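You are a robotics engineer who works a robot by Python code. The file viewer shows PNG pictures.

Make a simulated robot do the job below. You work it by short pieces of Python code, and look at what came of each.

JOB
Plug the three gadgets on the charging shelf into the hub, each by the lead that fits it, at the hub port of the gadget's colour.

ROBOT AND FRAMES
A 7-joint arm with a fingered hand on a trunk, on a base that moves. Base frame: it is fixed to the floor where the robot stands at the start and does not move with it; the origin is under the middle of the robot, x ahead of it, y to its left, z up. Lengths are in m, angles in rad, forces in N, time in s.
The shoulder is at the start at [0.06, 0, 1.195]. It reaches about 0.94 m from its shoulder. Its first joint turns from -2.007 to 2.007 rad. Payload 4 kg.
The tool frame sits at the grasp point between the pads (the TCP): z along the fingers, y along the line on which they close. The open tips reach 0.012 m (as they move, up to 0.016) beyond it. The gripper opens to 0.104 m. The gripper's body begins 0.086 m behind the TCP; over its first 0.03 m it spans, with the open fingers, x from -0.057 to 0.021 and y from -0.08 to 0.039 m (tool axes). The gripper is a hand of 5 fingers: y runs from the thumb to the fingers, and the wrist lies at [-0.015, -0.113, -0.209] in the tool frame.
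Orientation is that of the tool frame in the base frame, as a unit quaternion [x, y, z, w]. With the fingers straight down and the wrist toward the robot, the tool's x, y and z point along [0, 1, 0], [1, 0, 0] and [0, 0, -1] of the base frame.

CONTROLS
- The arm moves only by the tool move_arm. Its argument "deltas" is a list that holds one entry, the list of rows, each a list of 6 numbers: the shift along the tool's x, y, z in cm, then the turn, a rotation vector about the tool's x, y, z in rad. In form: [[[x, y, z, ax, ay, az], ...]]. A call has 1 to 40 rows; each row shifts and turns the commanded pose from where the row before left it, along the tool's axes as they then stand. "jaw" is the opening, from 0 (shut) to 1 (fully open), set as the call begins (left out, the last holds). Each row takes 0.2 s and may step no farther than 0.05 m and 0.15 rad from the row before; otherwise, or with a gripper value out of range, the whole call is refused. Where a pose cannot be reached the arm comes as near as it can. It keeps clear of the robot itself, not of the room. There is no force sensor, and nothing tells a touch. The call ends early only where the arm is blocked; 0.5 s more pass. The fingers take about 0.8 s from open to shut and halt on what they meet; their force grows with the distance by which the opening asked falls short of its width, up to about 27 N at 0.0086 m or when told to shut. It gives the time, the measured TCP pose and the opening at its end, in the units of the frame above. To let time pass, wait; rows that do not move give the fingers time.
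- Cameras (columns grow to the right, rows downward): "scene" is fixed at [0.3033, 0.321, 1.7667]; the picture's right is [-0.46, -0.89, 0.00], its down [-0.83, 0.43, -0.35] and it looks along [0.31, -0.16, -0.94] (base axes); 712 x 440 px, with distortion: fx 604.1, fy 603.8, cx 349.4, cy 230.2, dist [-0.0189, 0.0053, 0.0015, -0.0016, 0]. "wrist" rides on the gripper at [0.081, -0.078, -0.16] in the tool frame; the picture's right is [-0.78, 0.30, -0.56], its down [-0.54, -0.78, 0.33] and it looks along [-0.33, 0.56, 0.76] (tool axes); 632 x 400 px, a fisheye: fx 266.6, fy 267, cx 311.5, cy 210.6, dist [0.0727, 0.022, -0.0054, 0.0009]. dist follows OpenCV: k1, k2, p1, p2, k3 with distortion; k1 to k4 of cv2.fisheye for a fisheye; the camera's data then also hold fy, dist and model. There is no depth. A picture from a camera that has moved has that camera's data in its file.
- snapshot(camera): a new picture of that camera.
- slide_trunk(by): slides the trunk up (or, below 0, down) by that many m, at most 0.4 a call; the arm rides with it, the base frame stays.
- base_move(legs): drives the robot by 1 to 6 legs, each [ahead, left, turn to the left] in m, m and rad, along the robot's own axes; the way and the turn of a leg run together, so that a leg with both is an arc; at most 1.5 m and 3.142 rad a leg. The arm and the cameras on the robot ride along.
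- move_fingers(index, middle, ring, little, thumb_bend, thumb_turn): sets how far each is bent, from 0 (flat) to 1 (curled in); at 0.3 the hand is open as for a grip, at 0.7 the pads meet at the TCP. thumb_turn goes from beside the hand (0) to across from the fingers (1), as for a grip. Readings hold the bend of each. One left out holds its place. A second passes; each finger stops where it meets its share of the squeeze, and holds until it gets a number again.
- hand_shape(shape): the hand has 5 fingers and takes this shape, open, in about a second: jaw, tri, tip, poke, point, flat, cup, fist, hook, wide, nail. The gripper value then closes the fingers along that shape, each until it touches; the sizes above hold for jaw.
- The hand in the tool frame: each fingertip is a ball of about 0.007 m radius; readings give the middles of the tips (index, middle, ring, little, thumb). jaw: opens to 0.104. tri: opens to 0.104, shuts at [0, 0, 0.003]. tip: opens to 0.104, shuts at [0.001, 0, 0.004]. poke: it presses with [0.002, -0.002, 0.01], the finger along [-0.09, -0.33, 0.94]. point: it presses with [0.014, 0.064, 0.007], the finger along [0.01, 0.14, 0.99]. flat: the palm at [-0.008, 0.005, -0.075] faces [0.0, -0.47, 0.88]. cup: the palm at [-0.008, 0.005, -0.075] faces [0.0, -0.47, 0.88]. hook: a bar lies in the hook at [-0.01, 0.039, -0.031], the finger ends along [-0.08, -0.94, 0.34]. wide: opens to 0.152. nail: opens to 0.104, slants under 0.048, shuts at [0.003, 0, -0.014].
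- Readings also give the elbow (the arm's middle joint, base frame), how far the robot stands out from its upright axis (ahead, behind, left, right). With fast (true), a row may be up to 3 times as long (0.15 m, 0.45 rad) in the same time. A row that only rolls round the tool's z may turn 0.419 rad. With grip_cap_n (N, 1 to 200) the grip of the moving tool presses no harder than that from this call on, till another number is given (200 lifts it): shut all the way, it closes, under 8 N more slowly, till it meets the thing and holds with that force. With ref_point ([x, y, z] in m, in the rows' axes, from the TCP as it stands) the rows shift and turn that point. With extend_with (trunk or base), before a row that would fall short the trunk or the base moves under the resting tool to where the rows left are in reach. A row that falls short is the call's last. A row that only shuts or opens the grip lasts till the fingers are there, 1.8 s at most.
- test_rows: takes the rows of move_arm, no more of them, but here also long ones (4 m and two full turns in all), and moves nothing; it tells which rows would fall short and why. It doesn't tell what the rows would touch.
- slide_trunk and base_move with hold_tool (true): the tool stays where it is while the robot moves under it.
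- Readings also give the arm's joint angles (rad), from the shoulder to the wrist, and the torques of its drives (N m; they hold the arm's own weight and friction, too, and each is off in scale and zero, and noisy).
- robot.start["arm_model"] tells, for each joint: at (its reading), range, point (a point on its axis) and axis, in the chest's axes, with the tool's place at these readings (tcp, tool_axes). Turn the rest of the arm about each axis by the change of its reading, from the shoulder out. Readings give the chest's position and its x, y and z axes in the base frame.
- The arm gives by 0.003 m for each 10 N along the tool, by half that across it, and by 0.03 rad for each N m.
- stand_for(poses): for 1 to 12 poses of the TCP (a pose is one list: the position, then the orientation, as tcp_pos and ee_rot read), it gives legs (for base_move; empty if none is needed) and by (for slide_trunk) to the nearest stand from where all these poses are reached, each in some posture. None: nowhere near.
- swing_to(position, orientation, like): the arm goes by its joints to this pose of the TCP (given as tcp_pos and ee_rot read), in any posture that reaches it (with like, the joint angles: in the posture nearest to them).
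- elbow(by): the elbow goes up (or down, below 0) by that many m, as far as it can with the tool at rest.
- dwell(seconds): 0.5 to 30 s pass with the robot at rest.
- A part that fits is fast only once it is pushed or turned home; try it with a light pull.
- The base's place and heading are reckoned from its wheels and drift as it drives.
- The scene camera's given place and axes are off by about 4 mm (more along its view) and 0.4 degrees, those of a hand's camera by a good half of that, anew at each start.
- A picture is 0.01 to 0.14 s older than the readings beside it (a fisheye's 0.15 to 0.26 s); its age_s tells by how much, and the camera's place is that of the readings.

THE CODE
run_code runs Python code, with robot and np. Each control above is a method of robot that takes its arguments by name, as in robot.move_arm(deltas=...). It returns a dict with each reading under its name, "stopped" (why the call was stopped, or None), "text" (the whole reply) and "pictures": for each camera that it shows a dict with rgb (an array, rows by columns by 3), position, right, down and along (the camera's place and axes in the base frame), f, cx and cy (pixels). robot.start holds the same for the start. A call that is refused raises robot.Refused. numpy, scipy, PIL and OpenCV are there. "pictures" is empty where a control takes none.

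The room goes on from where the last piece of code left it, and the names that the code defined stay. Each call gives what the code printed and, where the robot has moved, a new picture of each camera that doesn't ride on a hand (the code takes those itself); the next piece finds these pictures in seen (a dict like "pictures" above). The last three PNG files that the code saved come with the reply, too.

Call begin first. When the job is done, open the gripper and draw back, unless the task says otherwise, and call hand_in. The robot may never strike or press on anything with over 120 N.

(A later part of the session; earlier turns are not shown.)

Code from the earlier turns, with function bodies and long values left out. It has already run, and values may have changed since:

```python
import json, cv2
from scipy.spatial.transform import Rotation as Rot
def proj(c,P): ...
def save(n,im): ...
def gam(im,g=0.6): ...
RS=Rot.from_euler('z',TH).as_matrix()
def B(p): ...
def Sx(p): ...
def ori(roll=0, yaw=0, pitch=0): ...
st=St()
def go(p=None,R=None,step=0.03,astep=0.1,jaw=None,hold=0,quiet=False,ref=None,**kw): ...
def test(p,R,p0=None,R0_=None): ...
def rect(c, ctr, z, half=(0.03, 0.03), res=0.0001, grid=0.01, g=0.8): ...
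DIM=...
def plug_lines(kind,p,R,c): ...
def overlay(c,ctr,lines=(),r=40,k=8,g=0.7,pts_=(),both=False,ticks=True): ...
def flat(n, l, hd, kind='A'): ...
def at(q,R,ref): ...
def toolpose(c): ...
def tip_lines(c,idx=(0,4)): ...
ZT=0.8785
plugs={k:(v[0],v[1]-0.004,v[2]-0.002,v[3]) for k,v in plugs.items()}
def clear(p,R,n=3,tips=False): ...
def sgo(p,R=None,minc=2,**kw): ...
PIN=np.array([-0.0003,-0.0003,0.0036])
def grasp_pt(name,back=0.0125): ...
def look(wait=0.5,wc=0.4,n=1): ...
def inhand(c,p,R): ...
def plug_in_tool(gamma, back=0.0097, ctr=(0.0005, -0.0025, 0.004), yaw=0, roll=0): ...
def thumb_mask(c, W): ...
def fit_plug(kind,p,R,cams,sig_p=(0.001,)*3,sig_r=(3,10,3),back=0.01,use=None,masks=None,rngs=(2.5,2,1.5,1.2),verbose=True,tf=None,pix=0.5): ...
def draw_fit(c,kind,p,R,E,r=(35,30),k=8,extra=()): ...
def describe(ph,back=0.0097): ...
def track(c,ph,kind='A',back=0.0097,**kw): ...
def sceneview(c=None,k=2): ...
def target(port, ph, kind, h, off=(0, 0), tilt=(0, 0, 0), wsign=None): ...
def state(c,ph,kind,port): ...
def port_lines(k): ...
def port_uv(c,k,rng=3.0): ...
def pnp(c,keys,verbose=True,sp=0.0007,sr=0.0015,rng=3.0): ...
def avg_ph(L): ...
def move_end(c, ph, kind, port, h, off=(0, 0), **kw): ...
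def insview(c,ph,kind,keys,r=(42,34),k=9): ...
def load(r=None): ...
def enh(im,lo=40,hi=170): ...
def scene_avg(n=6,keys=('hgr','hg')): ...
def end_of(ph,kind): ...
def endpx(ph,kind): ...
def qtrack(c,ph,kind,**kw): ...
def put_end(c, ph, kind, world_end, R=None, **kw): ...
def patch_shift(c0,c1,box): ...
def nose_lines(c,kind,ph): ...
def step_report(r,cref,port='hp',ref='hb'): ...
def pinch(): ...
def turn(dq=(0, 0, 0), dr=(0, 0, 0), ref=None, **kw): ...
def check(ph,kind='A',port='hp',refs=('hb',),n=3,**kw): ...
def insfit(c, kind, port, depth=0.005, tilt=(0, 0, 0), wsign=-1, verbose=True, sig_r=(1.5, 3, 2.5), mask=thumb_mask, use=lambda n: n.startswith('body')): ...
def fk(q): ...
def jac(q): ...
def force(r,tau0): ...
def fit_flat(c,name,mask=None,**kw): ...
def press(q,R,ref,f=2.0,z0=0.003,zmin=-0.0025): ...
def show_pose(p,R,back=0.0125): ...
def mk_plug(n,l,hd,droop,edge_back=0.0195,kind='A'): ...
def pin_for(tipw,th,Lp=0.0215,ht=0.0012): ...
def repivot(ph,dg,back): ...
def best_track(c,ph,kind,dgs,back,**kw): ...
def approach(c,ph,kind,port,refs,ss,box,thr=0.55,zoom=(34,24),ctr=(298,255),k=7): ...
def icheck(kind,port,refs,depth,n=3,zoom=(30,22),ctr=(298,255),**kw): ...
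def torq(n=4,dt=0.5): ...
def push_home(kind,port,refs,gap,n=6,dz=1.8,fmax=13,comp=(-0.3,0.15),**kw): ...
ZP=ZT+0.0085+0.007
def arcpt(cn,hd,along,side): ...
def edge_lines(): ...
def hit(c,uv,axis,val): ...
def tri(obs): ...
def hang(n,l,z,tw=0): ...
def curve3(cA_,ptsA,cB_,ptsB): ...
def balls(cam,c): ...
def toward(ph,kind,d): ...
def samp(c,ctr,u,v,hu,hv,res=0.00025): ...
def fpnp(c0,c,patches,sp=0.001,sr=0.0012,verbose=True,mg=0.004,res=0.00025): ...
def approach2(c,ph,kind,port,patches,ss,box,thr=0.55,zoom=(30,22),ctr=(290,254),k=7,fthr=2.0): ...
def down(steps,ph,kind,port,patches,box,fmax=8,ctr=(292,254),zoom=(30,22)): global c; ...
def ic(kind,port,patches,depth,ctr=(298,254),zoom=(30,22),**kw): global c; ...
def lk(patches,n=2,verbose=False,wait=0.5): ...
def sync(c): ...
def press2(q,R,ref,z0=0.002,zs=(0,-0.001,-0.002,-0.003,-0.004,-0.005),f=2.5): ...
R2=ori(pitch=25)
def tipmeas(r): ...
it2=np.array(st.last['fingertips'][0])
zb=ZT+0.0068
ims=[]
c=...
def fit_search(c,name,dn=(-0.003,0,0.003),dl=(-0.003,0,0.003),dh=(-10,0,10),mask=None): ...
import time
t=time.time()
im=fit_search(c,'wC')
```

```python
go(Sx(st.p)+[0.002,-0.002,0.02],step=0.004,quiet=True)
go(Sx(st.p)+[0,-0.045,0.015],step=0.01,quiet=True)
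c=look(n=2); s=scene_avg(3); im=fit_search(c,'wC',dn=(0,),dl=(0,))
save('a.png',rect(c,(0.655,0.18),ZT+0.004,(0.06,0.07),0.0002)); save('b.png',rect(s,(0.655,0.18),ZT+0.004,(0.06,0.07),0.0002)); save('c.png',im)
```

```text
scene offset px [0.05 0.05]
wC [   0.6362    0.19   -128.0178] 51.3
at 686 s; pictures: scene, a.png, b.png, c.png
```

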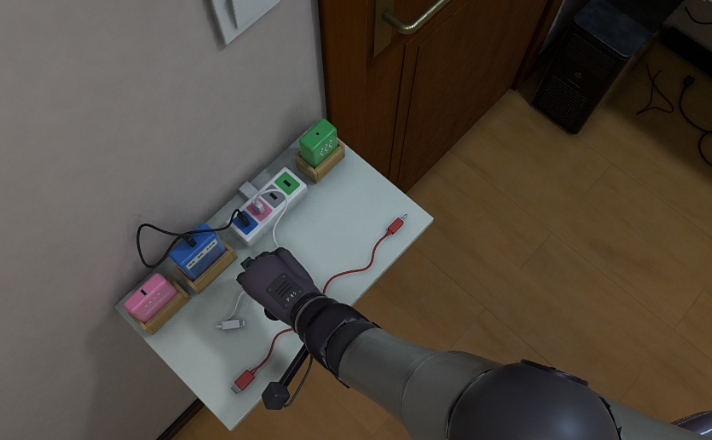

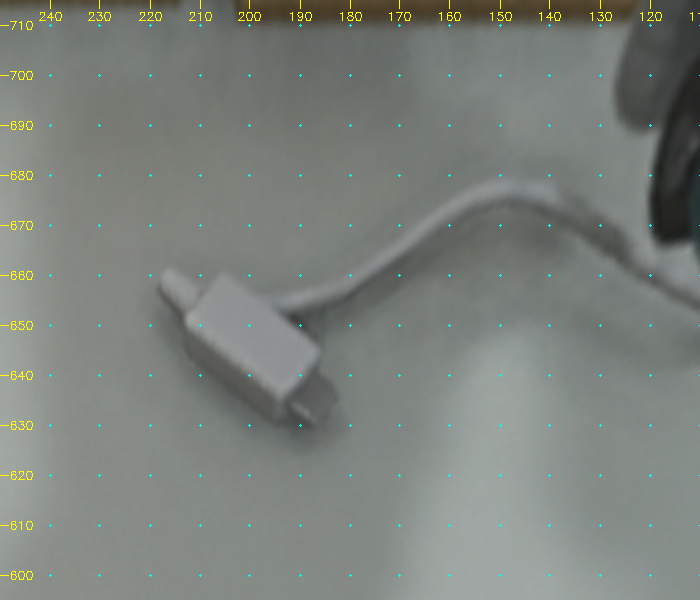

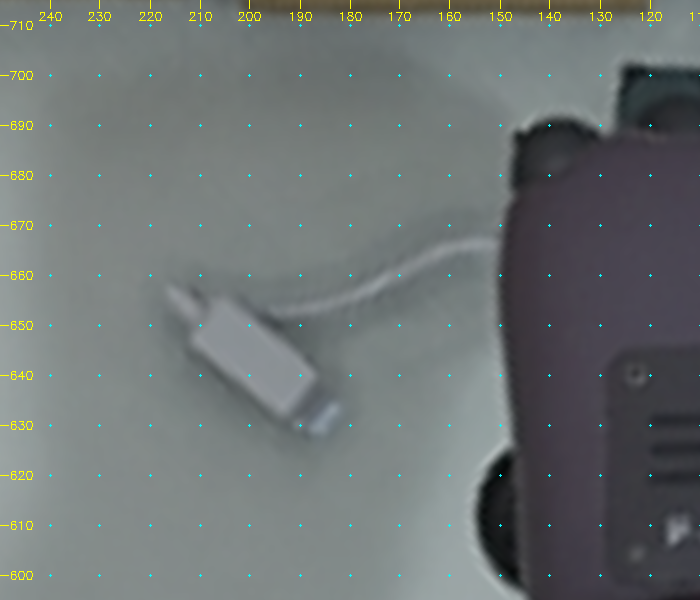

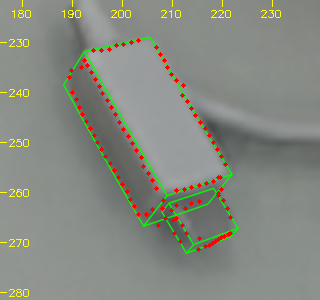

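```python
it2=np.array(st.last['fingertips'][0]); print(it2)
def sweep(name,dhs,back=0.024,al=0.021,sgn=-1,zb=ZT+0.007,enter=True):
    global c
    kind,n,l,hd=plugs[name]; cn=grasp_pt(name,back)[:2]; w=DIM[kind]['W']/2+0.007
    if enter:
        p0=arcpt(cn,hd,al,sgn*(w+0.002)); go(at([*p0,ZP+0.008],R2,it2),R2,step=0.008,quiet=True); r=go(at([*p0,zb],R2,it2),R2,step=0.003,quiet=True); print('in',tipmeas(r))
    for dh in dhs: r=go(at([*arcpt(cn,hd+dh,al,sgn*w),zb],R2,it2),R2,step=0.002,quiet=True)
    print(tipmeas(r)); c=look(n=2); h=np.radians(hd+dhs[-1]*0.8); plugs[name]=(kind,cn[0]+back*np.cos(h),cn[1]+back*np.sin(h),np.degrees(h))
    return rect(c,tuple(cn),ZT+0.008,(0.04,0.04),0.0002)
im=sweep('wC',(-5,-20,-35,-50))
save('a.png',im); save('b.png',fit_search(c,'wC',dn=(-0.004,0.003),dl=(-0.002,0.004),dh=(-8,8)))
```

```text
[0.0053 0.0021 0.0016]
in [0.6483 0.1829 0.8884]
[0.6295 0.193  0.8875]
wC [  0.6231   0.2068 179.7   ] 44.9
at 695 s; pictures: scene, a.png, b.png
```

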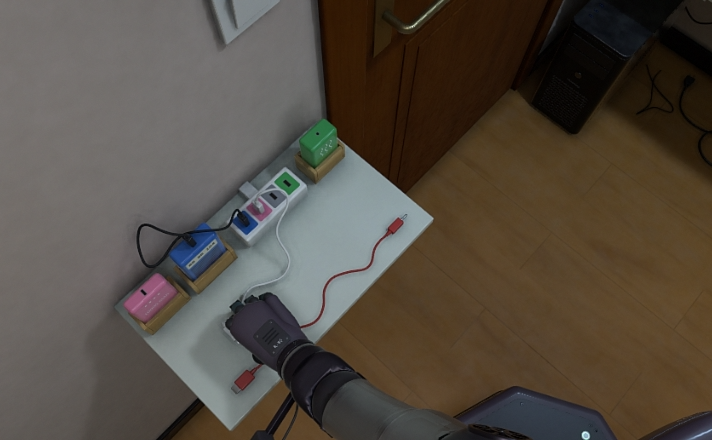

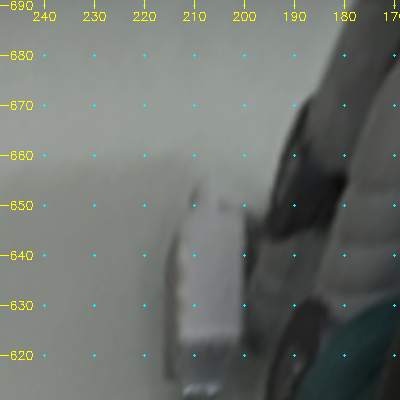

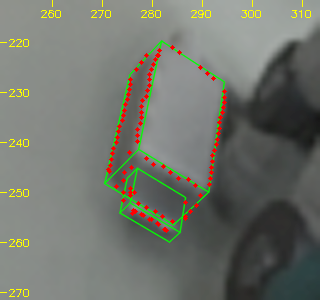

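```python
im1=sweep('wC',(0,-15,-30,-45),enter=False,al=0.022); f1=fit_search(c,'wC',dn=(-0.003,0.003),dl=(-0.003,0.003),dh=(-8,8))
save('a.png',im1); save('b.png',f1)
```

```text
[0.6192 0.2105 0.8873]
wC [  0.6285   0.2248 136.6604] 35.1
at 700 s; pictures: scene, a.png, b.png
```

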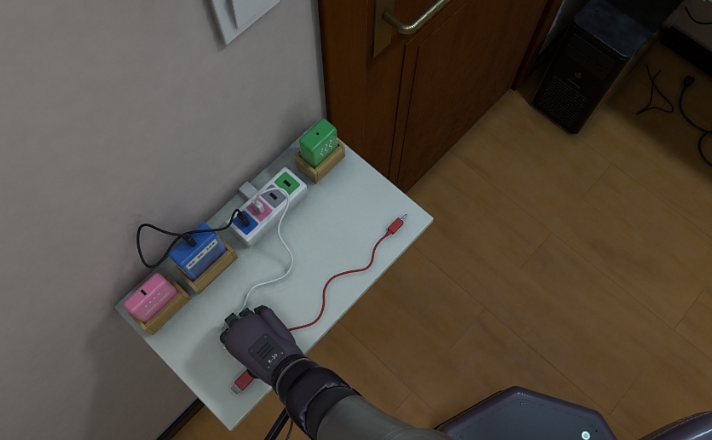

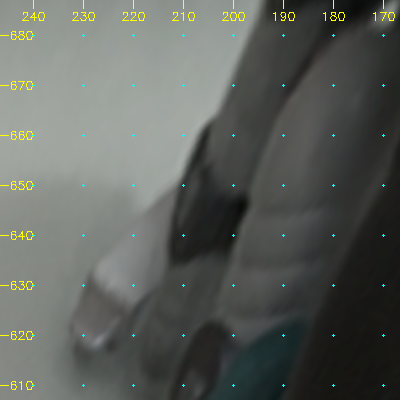

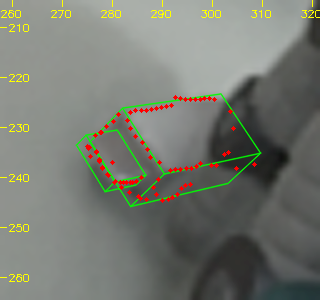

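```python
im1=sweep('wC',(0,-15,-30,-44),enter=False,al=0.022)
go(Sx(st.p)+[-0.003,0,0.014],step=0.004,quiet=True)
go(at([0.652,0.205,ZP+0.01],R2,it2),R2,step=0.008,quiet=True)
c=look(n=2); f1=fit_search(c,'wC',dn=(-0.003,0.003),dl=(-0.003,0.003),dh=(-8,8))
save('a.png',rect(c,(0.65,0.22),ZT+0.008,(0.04,0.04),0.0002)); save('b.png',f1); tp,tR=toolpose(c); print(Sx(tp+tR@c['tips'][0]),c['tips'][0])
```

```text
[0.6296 0.2267 0.8875]
wC [ 0.6446  0.229  89.4095] 47.2
[0.6499 0.2038 0.9064] [0.0049 0.0018 0.0014]
at 707 s; pictures: scene, a.png, b.png
```

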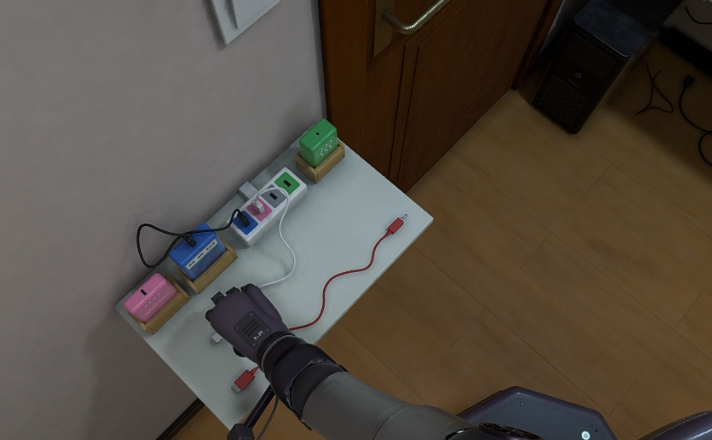

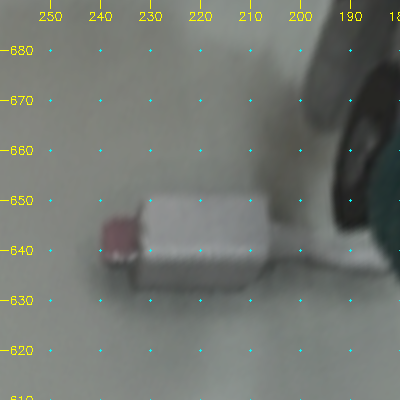

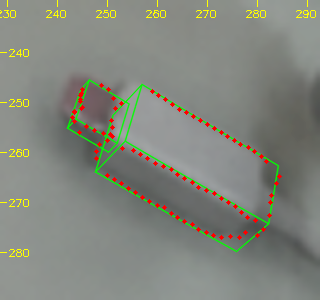

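```python
it2=np.array(st.last['fingertips'][0])
q=np.array([0.6455,0.2305-0.0305+0.001,ZP-0.002])
go(at(q+[0,0,0.008],R2,it2),R2,step=0.004,quiet=True)
z=press2(q,R2,it2,f=1.5,zs=(0,-0.001,-0.002,-0.003))
c=look(n=1); ims=[overlay(c,(280,245),tip_lines(c),r=(50,45),k=4)]
for (n_,l_) in [(0.647,0.215),(0.652,0.24)]:
    r=go(at([n_,l_,q[2]+z],R2,it2),R2,step=0.003,quiet=True); print(tipmeas(r))
    c=look(n=1); ims.append(overlay(c,(280,245),tip_lines(c),r=(50,45),k=4))
save('a.png',np.hstack(ims))
```

```text
0 [-1.3 -0.3  1.2] tip-q [-1.  -1.7  3.3]
-1.0 [0.3 0.  0.1] tip-q [-1.4 -1.1  2.3]
-2.0 [ 0.5 -0.1  0.8] tip-q [-2.4 -2.1  0.5]
-3.0 [-1.4 -0.7  3. ] tip-q [-2.2 -2.4  0. ]
[0.6445 0.2143 0.8914]
[0.6512 0.2383 0.8937]
at 717 s; pictures: scene, a.png
```

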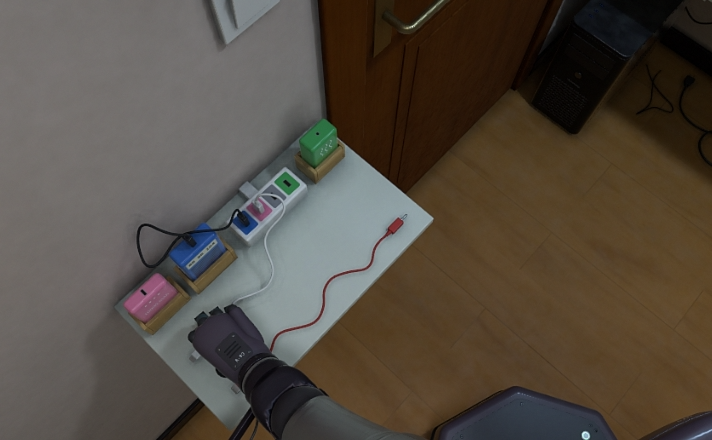

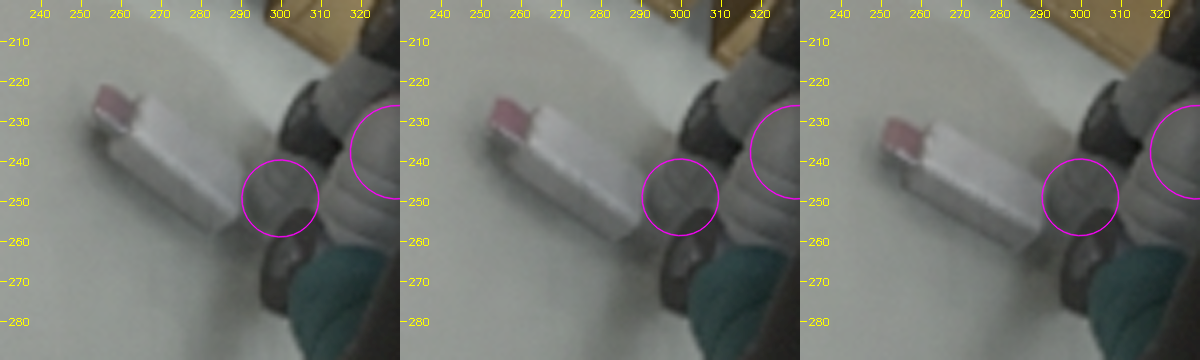

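```python
ims=[]
for (n_,l_) in [(0.652,0.26),(0.653,0.278),(0.654,0.29)]:
    r=go(at([n_,l_,q[2]+z-0.0005],R2,it2),R2,step=0.003,quiet=True); print(tipmeas(r))
    c=look(n=1); ims.append(overlay(c,(280,245),tip_lines(c)+edge_lines(),r=(50,45),k=4))
save('a.png',np.hstack(ims)); save('b.png',sceneview(k=3))
```

```text
[0.6521 0.2594 0.8922]
[0.6523 0.2771 0.8923]
[0.6548 0.2886 0.8912]
at 723 s; pictures: scene, a.png, b.png
```

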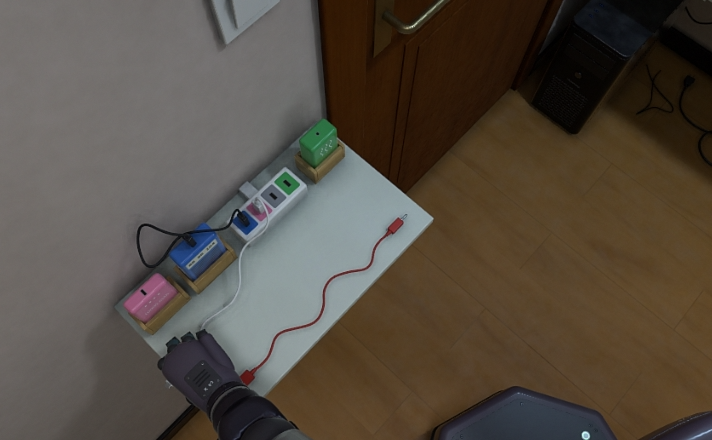

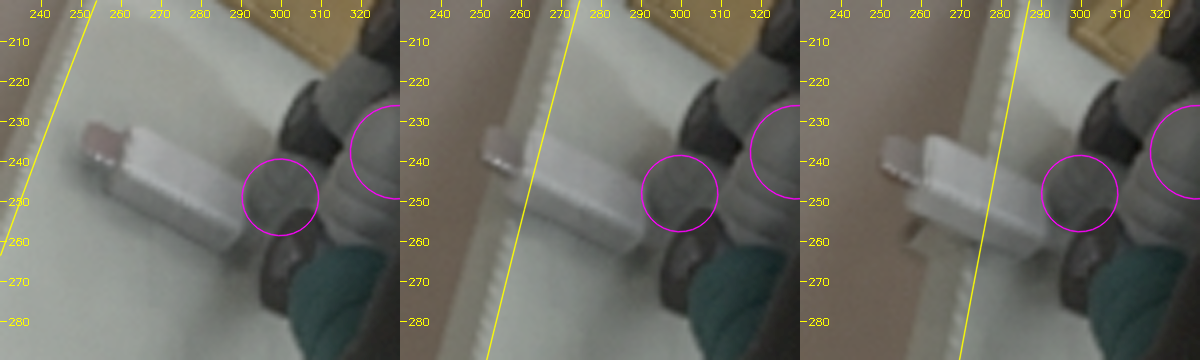

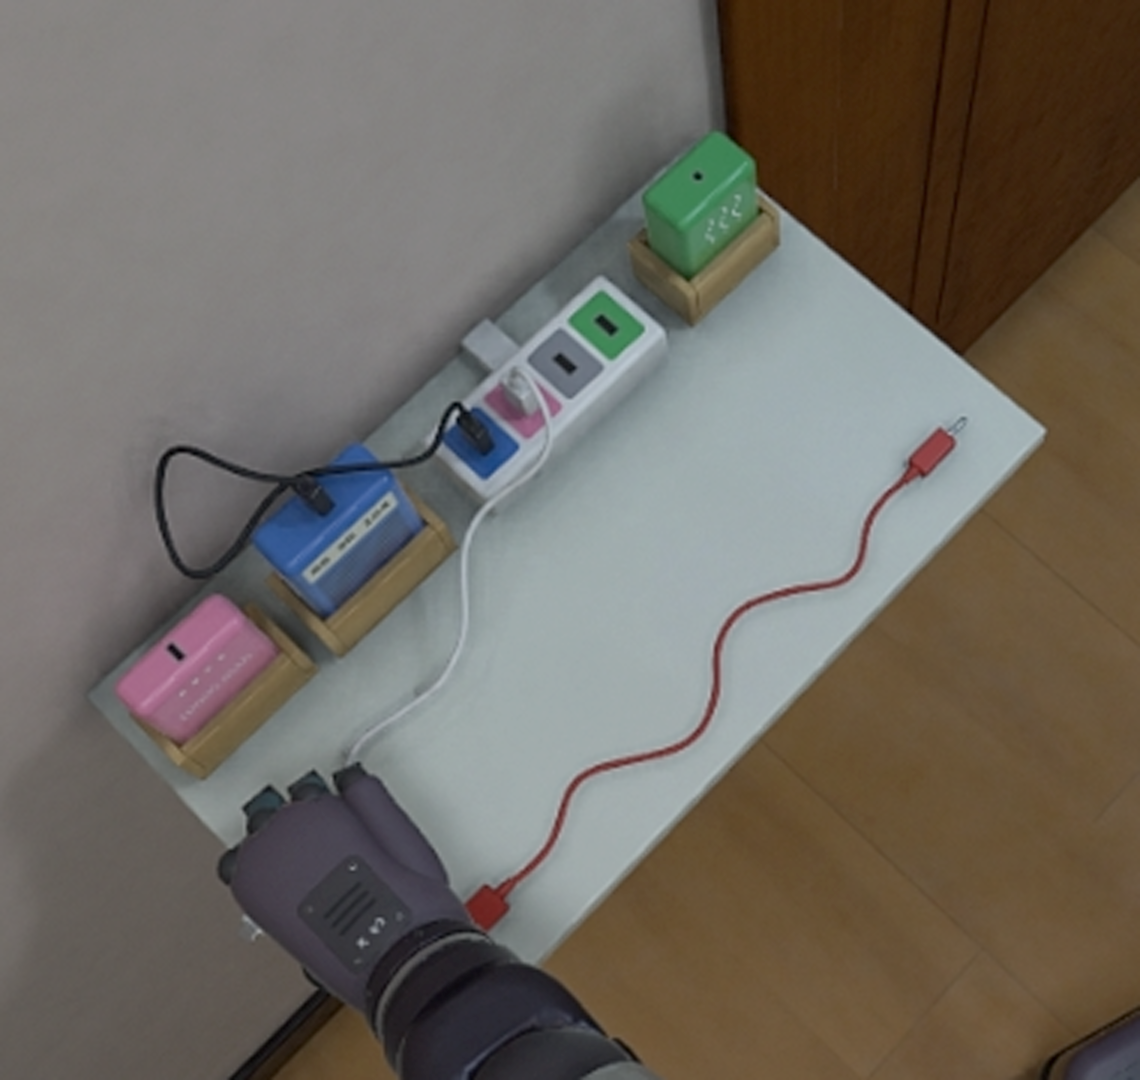

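```python
ims=[]
for (n_,l_,dz) in [(0.655,0.298,0),(0.656,0.304,0),(0.656,0.304,0.004),(0.656,0.302,0.010)]:
    r=go(at([n_,l_,q[2]+z-0.0005+dz],R2,it2),R2,step=0.0015,quiet=True); print(tipmeas(r))
    c=look(n=1); ims.append(overlay(c,(280,250),tip_lines(c)+edge_lines(),r=(40,40),k=4))
save('a.png',np.hstack(ims)); cA=c
```

```text
[0.6549 0.2959 0.8917]
[0.654  0.3041 0.8908]
[0.6562 0.3023 0.8945]
[0.6544 0.3022 0.9008]
at 731 s; pictures: scene, a.png
```

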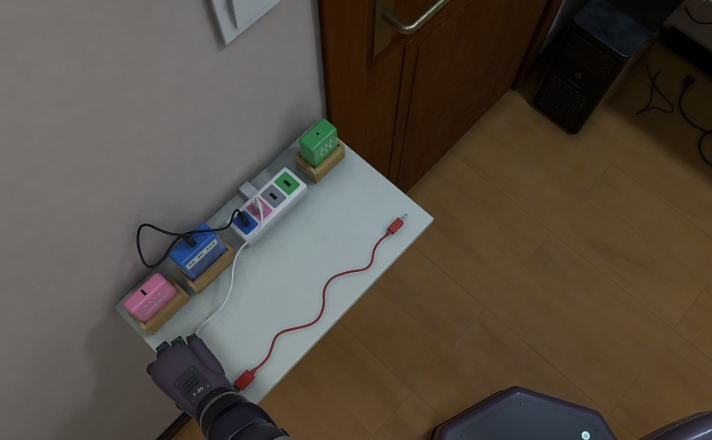

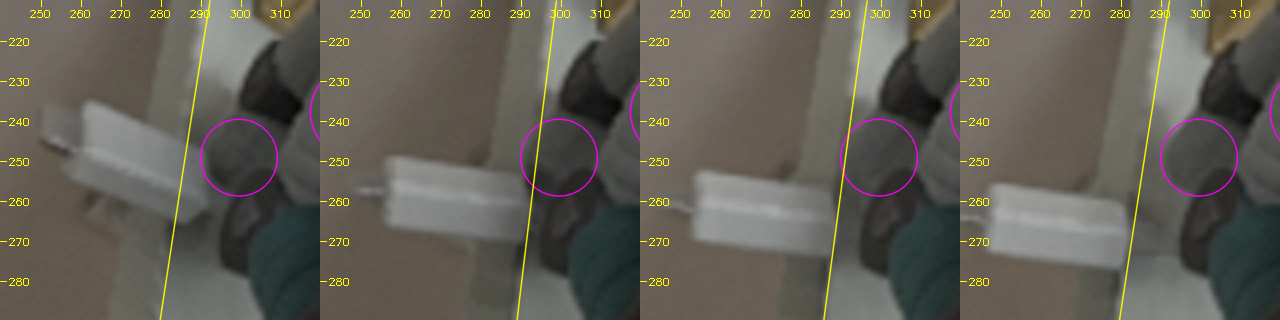

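```python
go(Sx(st.p)+[0,0,0.03],step=0.006,quiet=True)
go([0.63,0.345,0.945],ori(pitch=10,roll=0),step=0.012,quiet=True)
st.last=robot.hand_shape(shape='tip')
R5=ori(roll=0,pitch=2)
go(at([0.652,0.32,0.915],R5,PIN),R5,step=0.012,jaw=0.28,quiet=True)
c=look(n=2); cB=c; s=scene_avg(3)
save('a.png',np.hstack([overlay(cc,B([0.65,0.315,0.875]),edge_lines(),r=(36,36),k=8) for cc in (cA,cB)])); save('b.png',overlay(s,B([0.65,0.315,0.875]),edge_lines(),r=(36,36),k=8))
```

```text
scene offset px [0.05 0.05]
at 737 s; pictures: scene, a.png, b.png
```

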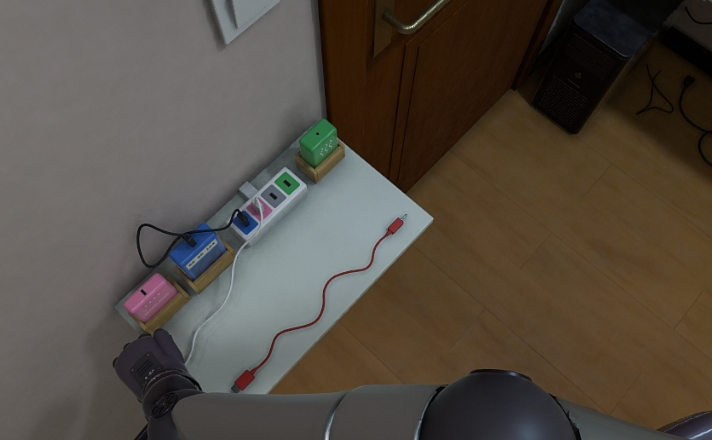

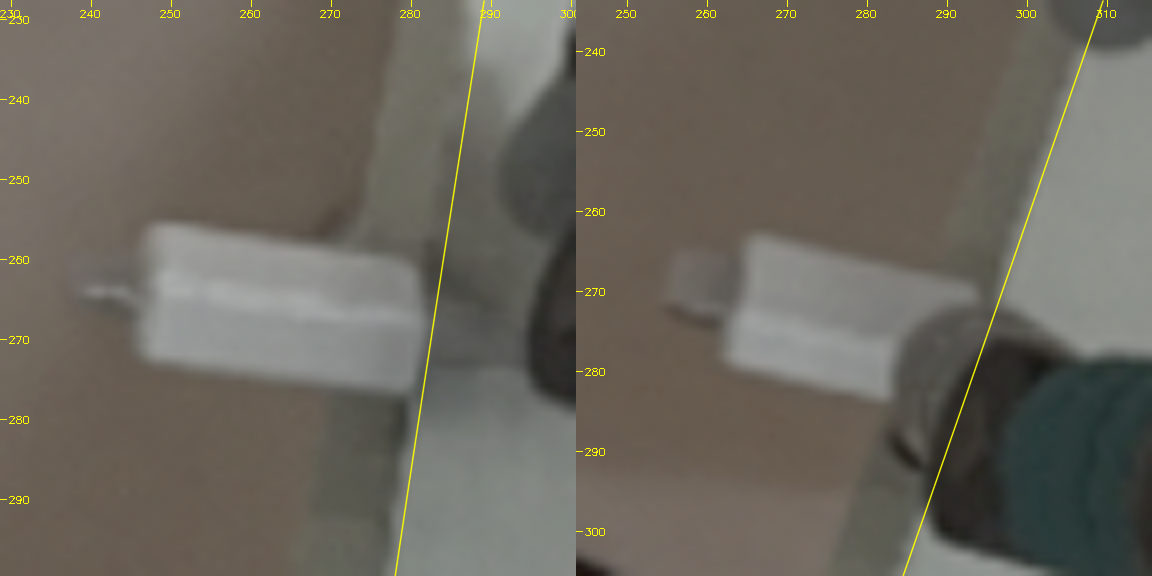

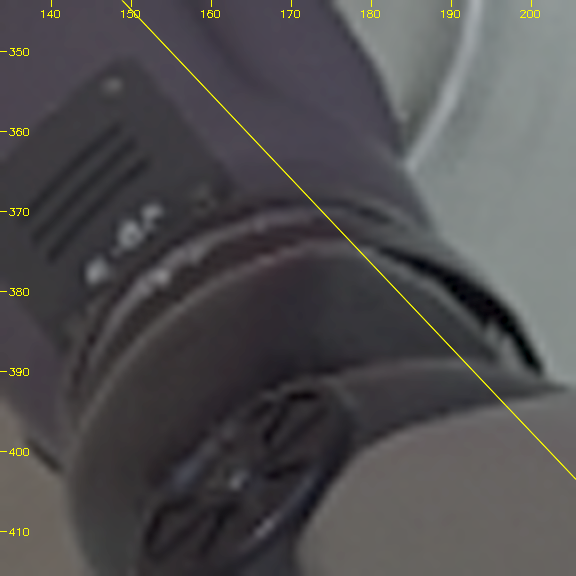

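```python
e1=tri([(cA,(239,263)),(cB,(256,269))]); e2=tri([(cA,(247,263.5)),(cB,(264,270.5))]); print(e1,e2)
def droop(n,l,z,hd,dr,roll=0):
    return B([n,l,z]),RS@Rot.from_euler('ZYX',[hd,dr,roll],degrees=True).as_matrix()
best=None
for dr in (15,25,35):
  for rl in (-10,0,10):
    (pp,RR),E=fit_plug('C',*droop(*e2[0],100,dr,rl),[cA,cB],sig_p=(0.003,0.003,0.003),sig_r=(10,10,10),rngs=(3,2.5,2,1.5),masks=[None,thumb_mask],verbose=False)
    sc_=sum(e[4]*np.exp(-((proj(cc,pp+RR@e[1])-e[2])@e[3])**2/0.5) for cc,EE in zip((cA,cB),E) for e in EE)
    if best is None or sc_>best[0]: best=(sc_,pp,RR,E)
sc_,pp,RR,E=best; print(sc_); show_pose(pp,RR)
save('a.png',np.hstack([draw_fit(cc,'C',pp,RR,EE) for cc,EE in zip((cA,cB),E)]))
```

```text
(array([0.6417, 0.3334, 0.8705]), [array([-0.4, -0.1]), array([0.4, 0.1])]) (array([0.6431, 0.3277, 0.8729]), [array([0.3, 0.1]), array([-0.2, -0.1])])
108.71387869813942
front [0.6429 0.328  0.8726] mid [0.6447 0.3166 0.8774] heading 98.7 droop 22.2 roll 24.6
at 737 s; pictures: a.png
```

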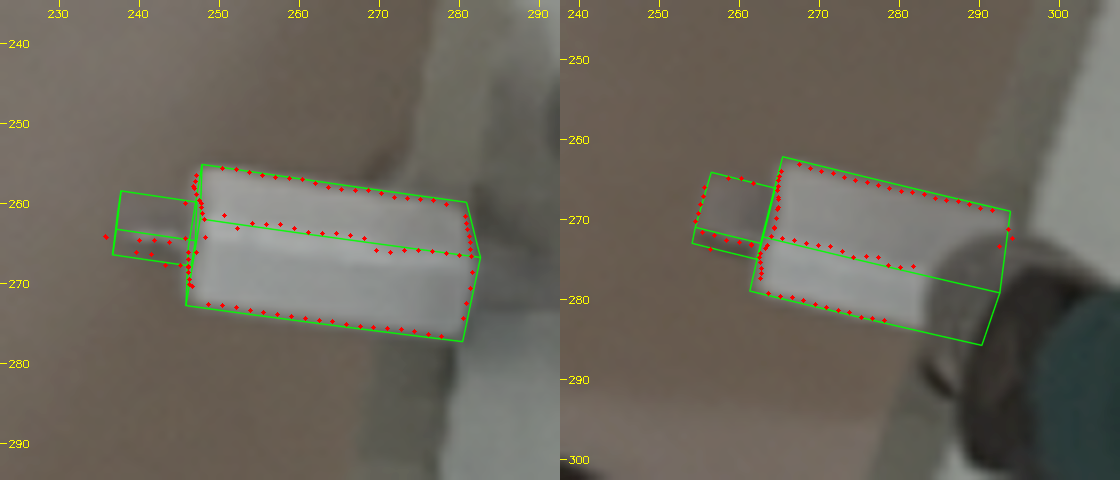

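```python
def Rgrasp(RR,gamma,dro=0):
    _,Rin=plug_in_tool(gamma,roll=dro); return RR@Rin.T
pgr=Sx(pp-0.0135*RR[:,0]); print(pgr)
for g in (35,45,55,65):
    for dro in (0,10,-10):
        Rg=Rgrasp(RR,g,dro); print(g,dro,np.round(RS.T@Rg[:,1],2),clear(at(pgr,Rg,PIN),Rg,n=3))
```

```text
[0.6448 0.3156 0.8777]
35 0 [ 0.91 -0.03 -0.42] [(-7.2, 'rpip', 'shelf'), (-5.7, 'mpip', 'shelf'), (-1.7, 'lpip', 'shelf')]
35 10 [ 0.96  0.04 -0.27] [(-3.2, 'rpip', 'shelf'), (-0.5, 'mpip', 'shelf'), (1.1, 'lpip', 'shelf')]
35 -10 [ 0.83 -0.1  -0.55] [(-10.0, 'mpip', 'shelf'), (-10.0, 'rpip', 'shelf'), (-5.1, 'ipip', 'shelf')]
45 0 [ 0.91 -0.03 -0.42] [(-1.8, 'mpip', 'shelf'), (-0.2, 'rpip', 'shelf'), (3.6, 'idip', 'shelf')]
45 10 [ 0.96  0.04 -0.27] [(3.7, 'mpip', 'shelf'), (4.3, 'rpip', 'shelf'), (5.8, 'idip', 'shelf')]
45 -10 [ 0.83 -0.1  -0.55] [(-7.1, 'mpip', 'shelf'), (-4.5, 'rpip', 'shelf'), (-2.9, 'ipip', 'shelf')]
55 0 [ 0.91 -0.03 -0.42] [(1.5, 'mpip', 'shelf'), (5.5, 'idip', 'shelf'), (5.6, 'mmcp', 'cp')]
55 10 [ 0.96  0.04 -0.27] [(7.2, 'mpip', 'shelf'), (7.6, 'idip', 'shelf'), (11.1, 'rpip', 'shelf')]
55 -10 [ 0.83 -0.1  -0.55] [(-5.6, 'mmcp', 'cp'), (-4.3, 'mpip', 'shelf'), (1.0, 'rpip', 'shelf')]
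65 0 [ 0.91 -0.03 -0.42] [(3.9, 'mpip', 'shelf'), (7.4, 'idip', 'shelf'), (10.8, 'mmcp', 'cp')]
65 10 [ 0.96  0.04 -0.27] [(9.5, 'idip', 'shelf'), (10.1, 'mpip', 'shelf'), (16.9, 'rpip', 'shelf')]
65 -10 [ 0.83 -0.1  -0.55] [(-2.3, 'mpip', 'shelf'), (-0.1, 'mmcp', 'cp'), (5.3, 'idip', 'shelf')]
at 737 s; pictures: none, as the robot has not moved
```

```python
Rg=Rgrasp(RR,62,5); zt=RS.T@Rg[:,2]; print(clear(at(pgr,Rg,PIN),Rg,n=3)); print(test(at(pgr,Rg,PIN),Rg))
sgo(at(pgr-0.03*zt,Rg,PIN),Rg,step=0.01,ref=PIN,quiet=True,jaw=0.26)
sgo(at(pgr-0.016*zt,Rg,PIN),Rg,step=0.004,quiet=True)
c=look(n=2); cC=c; tp,tR=toolpose(c); dp=Sx(st.p-tp); print('dp',dp,c['tips'][[0,4]])
(pp2,RR2),E=fit_plug('C',pp,RR,[c],sig_p=(0.001,0.001,0.001),sig_r=(4,3,3),rngs=(3,2.5,2,1.5),masks=[thumb_mask]); show_pose(pp2,RR2,0.0135)
save('a.png',overlay(c,(290,258),plug_lines('C',pp2,RR2,c)+edge_lines()+tip_lines(c),r=(42,42),k=7,both=True))
```

```text
[(6.3, 'mpip', 'shelf'), (7.8, 'idip', 'shelf'), (12.6, 'rpip', 'shelf')]
every row is in reach
fingertips at the last pose, as now bent (base frame): [[0.524, 0.516, 0.872], [0.521, 0.502, 0.928], [0.526, 0.486, 0.936], [0.531, 0.475, 0.942], [0.485, 0.502, 0.888]]
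dp [ 0.0007  0.0002 -0.0016] [[ 0.0002  0.0202  0.0036]
 [-0.0001 -0.0224  0.003 ]]
fit shift mm [ 0.19 -0.11  0.43] rot deg [ 6.  -0.6  0.6] sd [0.16 0.42 0.78 2.13 1.93 1.23] n [101] cost 18.0
front [0.6431 0.3284 0.873 ] mid [0.6451 0.316  0.8779] heading 99.0 droop 21.4 roll 30.4
at 740 s; pictures: scene, a.png
```

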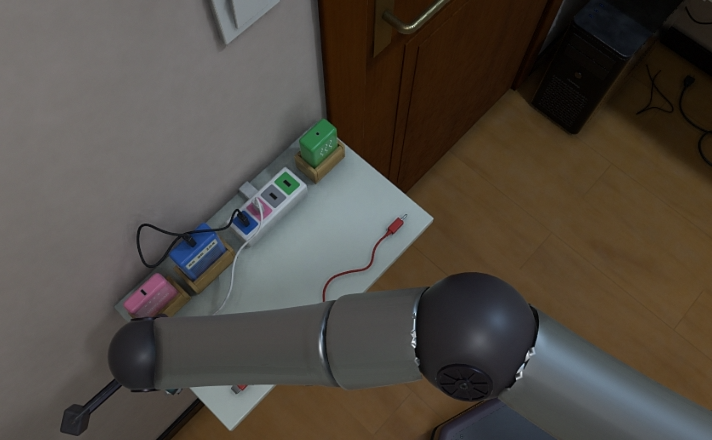

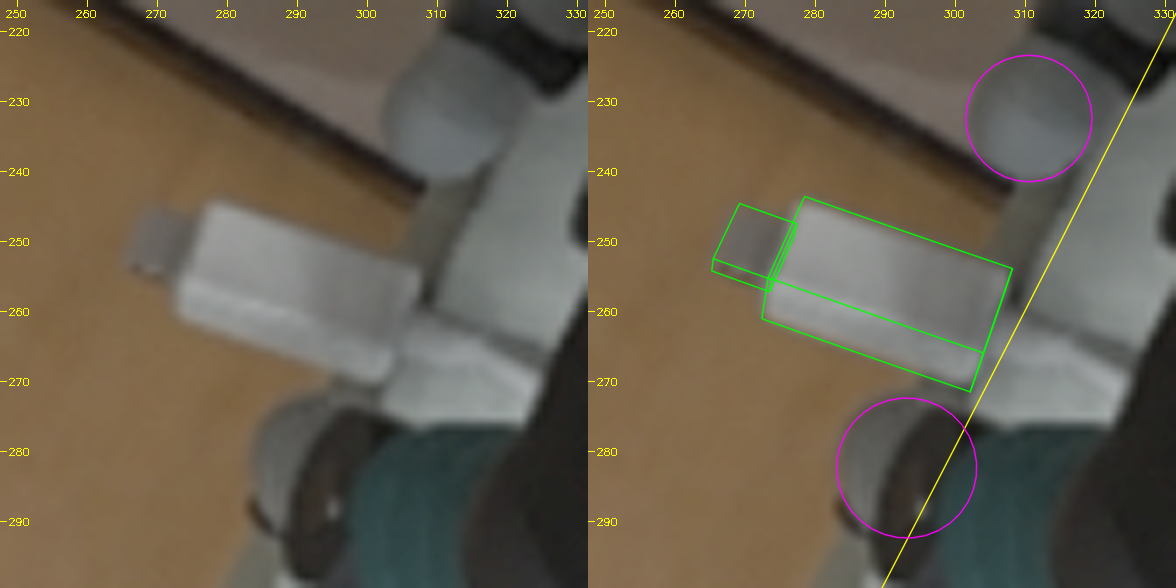

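```python
Rg=Rgrasp(RR,65,-0.5); pgr=Sx((pp+pp2)/2-0.013*RR[:,0]); zt=RS.T@Rg[:,2]; print(clear(at(pgr,Rg,PIN),Rg,n=3))
r=go(at(pgr+dp-0.008*zt,Rg,PIN),Rg,step=0.003,ref=PIN,quiet=True); tau0=r['joint torques']
r=go(at(pgr+dp,Rg,PIN),Rg,step=0.002,quiet=True); print(force(r,tau0)[0])
c=look(n=2); tp,tR=toolpose(c); print([Sx(tp+tR@t) for t in c['tips'][[0,4]]],pgr)
(pp3,RR3),E=fit_plug('C',pp2,RR2,[c],sig_p=(0.001,0.001,0.0006),sig_r=(4,3,3),rngs=(3,2.5,2,1.5),masks=[thumb_mask]); show_pose(pp3,RR3,0.013); ph=inhand(c,pp3,RR3); describe(ph,0.013)
save('a.png',overlay(c,(295,258),plug_lines('C',pp3,RR3,c)+edge_lines()+tip_lines(c),r=(42,42),k=7,both=True))
```

```text
[(3.6, 'mpip', 'shelf'), (7.9, 'idip', 'shelf'), (10.6, 'mmcp', 'cp')]
[-0.9  0.2  0.5]
[array([0.6644, 0.3156, 0.8687]), array([0.6261, 0.3167, 0.8873])] [0.6449 0.3163 0.8777]
fit shift mm [-0.54  0.23 -0.12] rot deg [-6.  -1.2  0.4] sd [0.18 0.32 0.55 2.26 2.43 1.35] n [83] cost 18.3
front [0.643  0.3279 0.8734] mid [0.6448 0.3159 0.8779] heading 98.7 droop 20.1 roll 25.1
gamma 67.0  lean y -0.8  width axis [-0.0154 -0.9999  0.0003] pinch [-0.2 -1.4  3.6]
at 743 s; pictures: scene, a.png
```

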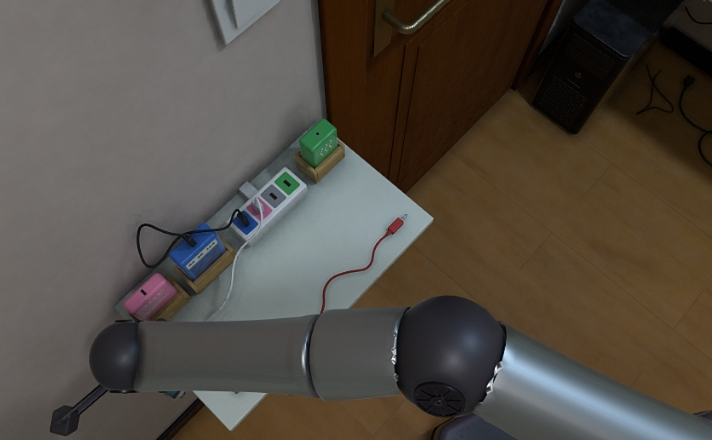

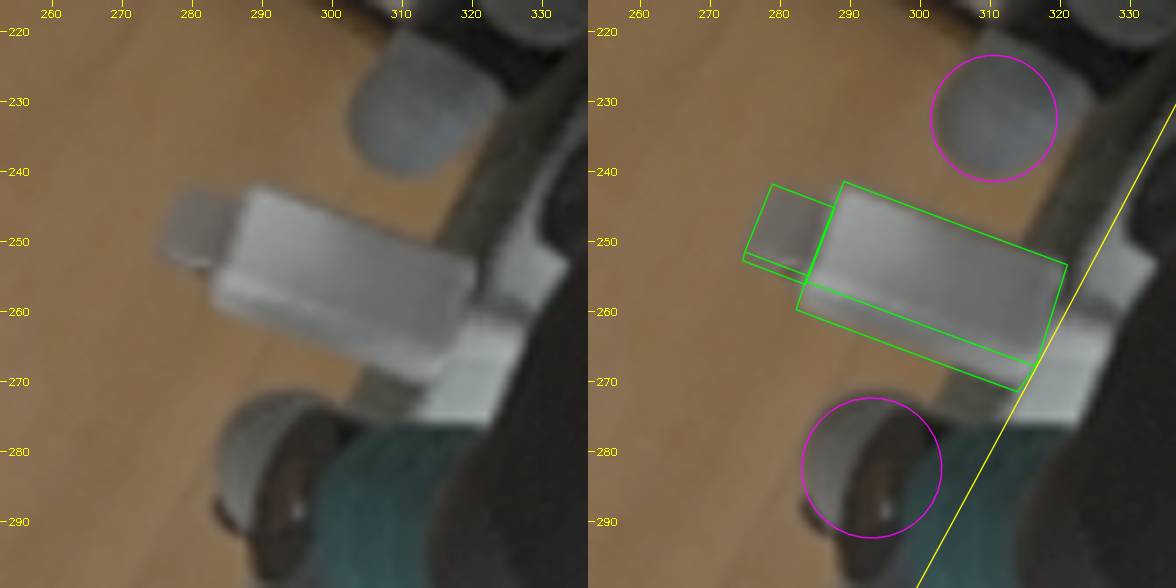

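```python
r=turn(tuple(-0.8*zt))
r=turn(jaw=0,grip_cap_n=4,hold=8); print(r['opening'],r['fingertips'][0],r['fingertips'][4],force(r,tau0)[0])
c=look(n=2); ph,im1=track(c,ph,'C',back=0.013,sig_p=(0.001,0.001,0.0007))
save('a.png',np.hstack([im1,overlay(c,(298,256),tip_lines(c),r=(32,28),k=7)]))
```

```text
0.0105 [0.0009, 0.0119, 0.0038] [-0.0001, -0.0109, 0.0028] [-0.4 -0.1  0.1]
fit shift mm [-0.04 -1.82  0.65] rot deg [-1.   1.8  1.8] sd [0.15 0.33 0.64 2.32 2.64 1.24] n [72] cost 14.9
gamma 65.1  lean y -2.6  width axis [-0.0514 -0.9987  0.0039] pinch [0.  0.4 3. ]
at 746 s; pictures: scene, a.png
```

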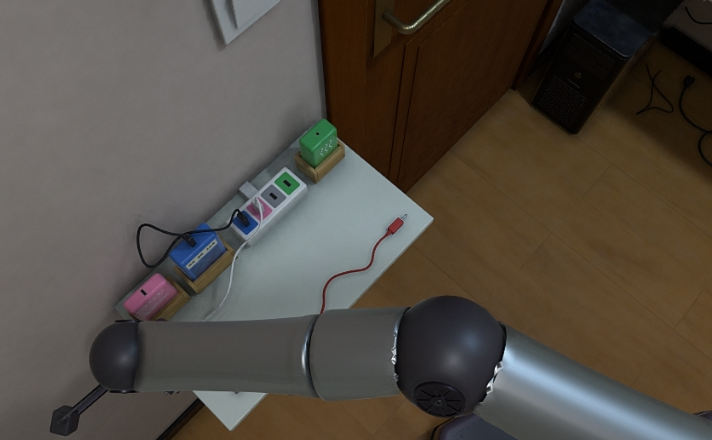

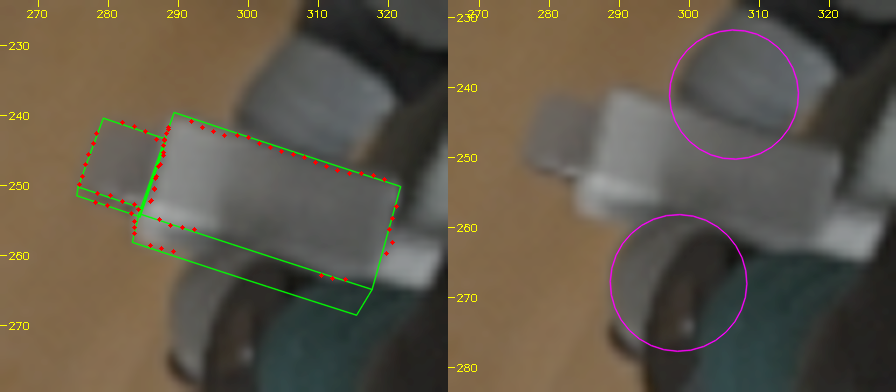

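```python
def piv_pt(dl,n_,Lp=0.017,E=0.3025):
    d=np.radians(dl); return np.array([n_,E+Lp*np.cos(d)+0.0026*np.sin(d),ZT-Lp*np.sin(d)+0.0026*np.cos(d)])
Rp=ori(roll=3,pitch=3); pn=pinch(); print(clear(at(piv_pt(50,0.648),Rp,pn),Rp,n=3))
go(at(np.array([0.647,0.3185,0.879])+dp,Rp,pn),Rp,ref=pn,step=0.002,astep=0.05,quiet=True)
c=look(n=2); ph,im=track(c,ph,'C',back=0.013,sig_p=(0.001,0.001,0.0007)); tp,tR=toolpose(c); show_pose(tp+tR@ph[0],tR@ph[1],0.013); dp=Sx(st.p-tp); print(dp)
ims=[im]; tau0=st.last['joint torques']
for dl in (30,40):
    r=go(at(piv_pt(dl,0.647)+dp,Rp,pn),Rp,step=0.001,quiet=True); c=look(n=2)
    ph,im=best_track(c,ph,'C',(0,-5,-10,-15),0.013); tp,tR=toolpose(c); show_pose(tp+tR@ph[0],tR@ph[1],0.013); print(force(r,tau0)[0],r['opening']); ims.append(cv2.resize(im,ims[0].shape[1::-1]))
save('a.png',np.hstack(ims))
```

```text
[(4.7, 'tip_', 'shelf'), (7.1, 'idip', 'shelf'), (9.8, 'mpip', 'shelf')]
fit shift mm [ 0.44 -0.63  0.22] rot deg [0.7 0.5 0.5] sd [0.15 0.35 0.65 2.34 2.51 1.32] n [71] cost 11.9
gamma 64.6  lean y -3.1  width axis [-0.0545 -0.9984 -0.0119] pinch [0.5 1.  2.9]
front [0.6474 0.3298 0.8742] mid [0.6479 0.3179 0.8792] heading 92.1 droop 22.6 roll -2.5
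[ 0.0003  0.0009 -0.0014]
gamma 60.5  lean y -4.0  width axis [-0.0607 -0.9976 -0.0345] pinch [0.8 1.1 3.1]
front [0.6467 0.3309 0.8666] mid [0.6473 0.3193 0.8724] heading 92.9 droop 26.8 roll -1.3
[-1.8 -0.2  2.2] 0.0053
gamma 51.0  lean y -2.4  width axis [-0.0373 -0.9991 -0.0208] pinch [1.1 1.2 3.1]
front [0.6474 0.3293 0.8626] mid [0.6476 0.3188 0.8703] heading 90.8 droop 36.2 roll -2.0
[-1.   0.7  2.1] 0.0058
at 754 s; pictures: scene, a.png
```

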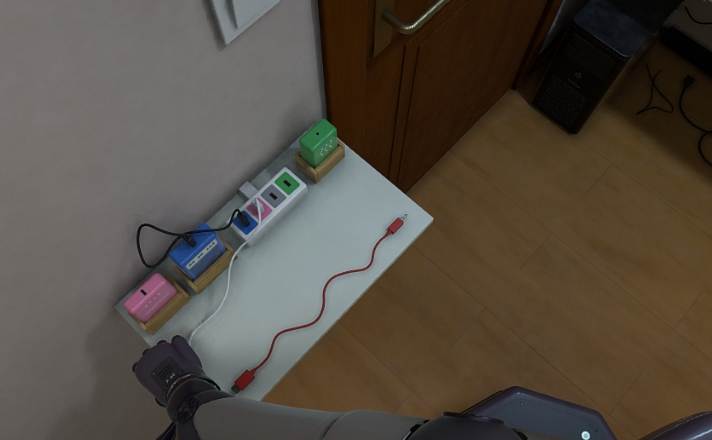

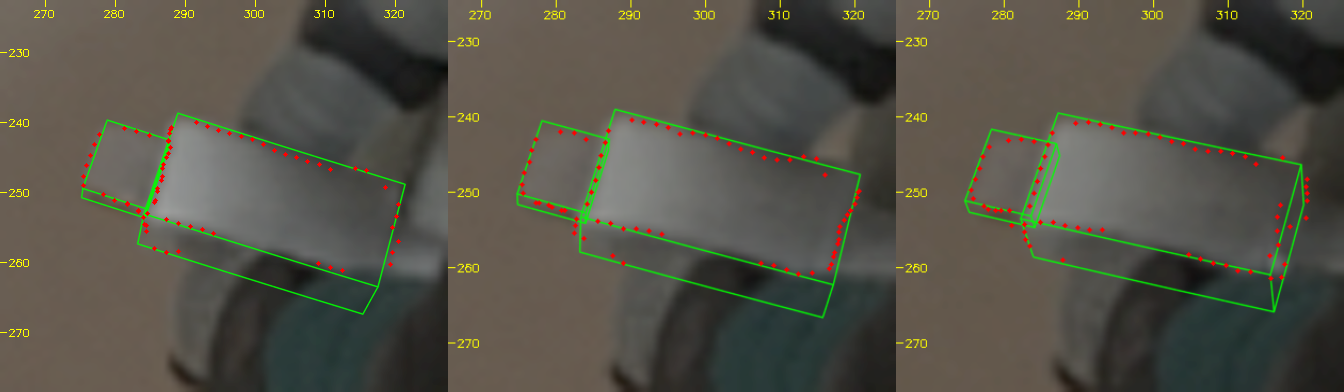

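```python
ims=[]
for dl in (47,54):
    r=go(at(piv_pt(dl,0.647,Lp=0.0165)+dp,Rp,pn),Rp,step=0.001,quiet=True); c=look(n=2)
    ph,im=best_track(c,ph,'C',(0,-5,-10,-15),0.013); tp,tR=toolpose(c); show_pose(tp+tR@ph[0],tR@ph[1],0.013); print(force(r,tau0)[0],r['opening'],r['fingertips'][0],r['fingertips'][4]); ims.append(im)
    if np.degrees(np.arctan2(ph[1][0,0],ph[1][2,0]))<39: break
save('a.png',np.hstack(ims))
```

```text
gamma 41.9  lean y -4.4  width axis [-0.0671 -0.9969 -0.0421] pinch [1.1 1.2 2.8]
front [0.6469 0.326  0.86  ] mid [0.6474 0.3169 0.8692] heading 93.1 droop 45.3 roll -0.9
[-2.   0.7  2.7] 0.0064 [0.001, 0.0132, 0.0055] [-0.0001, -0.0112, 0.003]
gamma 34.3  lean y -5.7  width axis [-0.0668 -0.995  -0.0747] pinch [1.1 1.2 2.7]
front [0.6475 0.3231 0.8574] mid [0.6482 0.3153 0.8677] heading 95.4 droop 52.8 roll 1.0
[-1.1  1.1  2.6] 0.0064 [0.001, 0.0132, 0.0055] [-0.0001, -0.0112, 0.003]
at 756 s; pictures: scene, a.png
```

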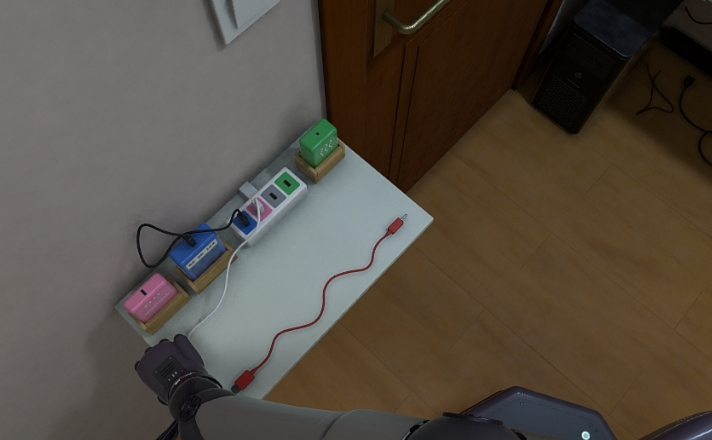

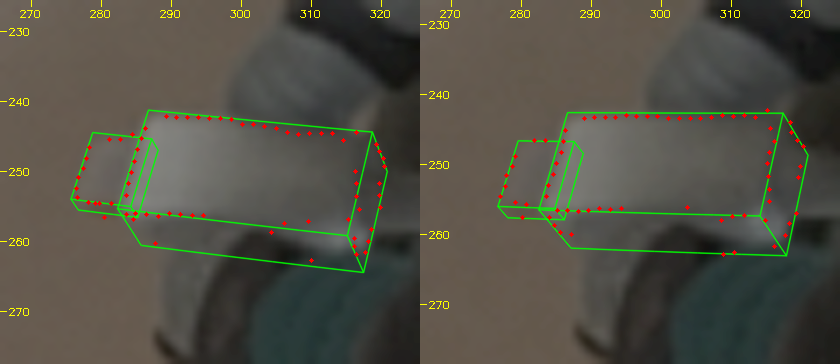

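```python
r=turn((0,0.5,4),step=0.002); r=turn(jaw=0,grip_cap_n=10,hold=3)
r=turn((2,-5,30),step=0.005)
c=look(n=2); ph,im=track(c,ph,'C',back=0.013,sig_p=(0.001,0.001,0.0007)); print(r['opening'],r['fingertips'][0],r['fingertips'][4])
pT,RT=target('pport',ph,'C',0.012); print(pT,clear(pT,RT,n=4)); pT0,_=target('pport',ph,'C',-0.007); print(clear(pT0,RT,n=5,tips=True)); print(test(pT,RT))
sgo([0.665,0.285,0.97],RT,step=0.01,quiet=True)
sgo([0.70,0.26,1.025],RT,step=0.01,quiet=True)
c=look(n=3); c=pnp(c,['pport'],sp=0.0015); ph,im2=track(c,ph,'C',back=0.013,sig_p=(0.001,0.001,0.0007))
save('a.png',np.hstack([im,im2])); save('b.png',gam(c['rgb'],0.7))
```

```text
fit shift mm [0.05 0.23 0.06] rot deg [ -1.8 -14.2  -0.7] sd [0.35 0.38 0.57 2.37 2.23 1.3 ] n [72] cost 10.5
gamma 48.6  lean y -5.3  width axis [-0.0822 -0.9956 -0.0456] pinch [1.2 1.  2.7]
0.0086 [0.0022, 0.013, 0.0038] [0.0006, -0.011, 0.0031]
[0.7335 0.2518 1.0125] [(15.6, 'ipip', 'wall'), (20.3, 'iprox', 'wall'), (22.0, 'mpip', 'wall'), (23.2, 'mmcp', 'wall')]
[(4.7, 'tt', 'pink'), (5.8, 'it', 'pink'), (15.6, 'ipip', 'wall'), (18.5, 'idip', 'pink'), (20.3, 'iprox', 'wall')]
every row is in reach
fingertips at the last pose, as now bent (base frame): [[0.621, 0.48, 1.013], [0.591, 0.512, 1.059], [0.59, 0.505, 1.077], [0.589, 0.501, 1.089], [0.599, 0.473, 1.012]]
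pnp shift mm [-0.42 -1.03  1.52] rot [-0. -0. -0.] res {'pport': [0.0, 0.0]}
fit shift mm [ 0.61 -0.44  0.12] rot deg [-0.6  1.2 -1.7] sd [0.22 0.34 0.63 2.45 1.74 0.97] n [74] cost 14.5
gamma 47.5  lean y -3.5  width axis [-0.067  -0.9976 -0.0183] pinch [1.8 1.4 3.1]
at 766 s; pictures: scene, a.png, b.png
```

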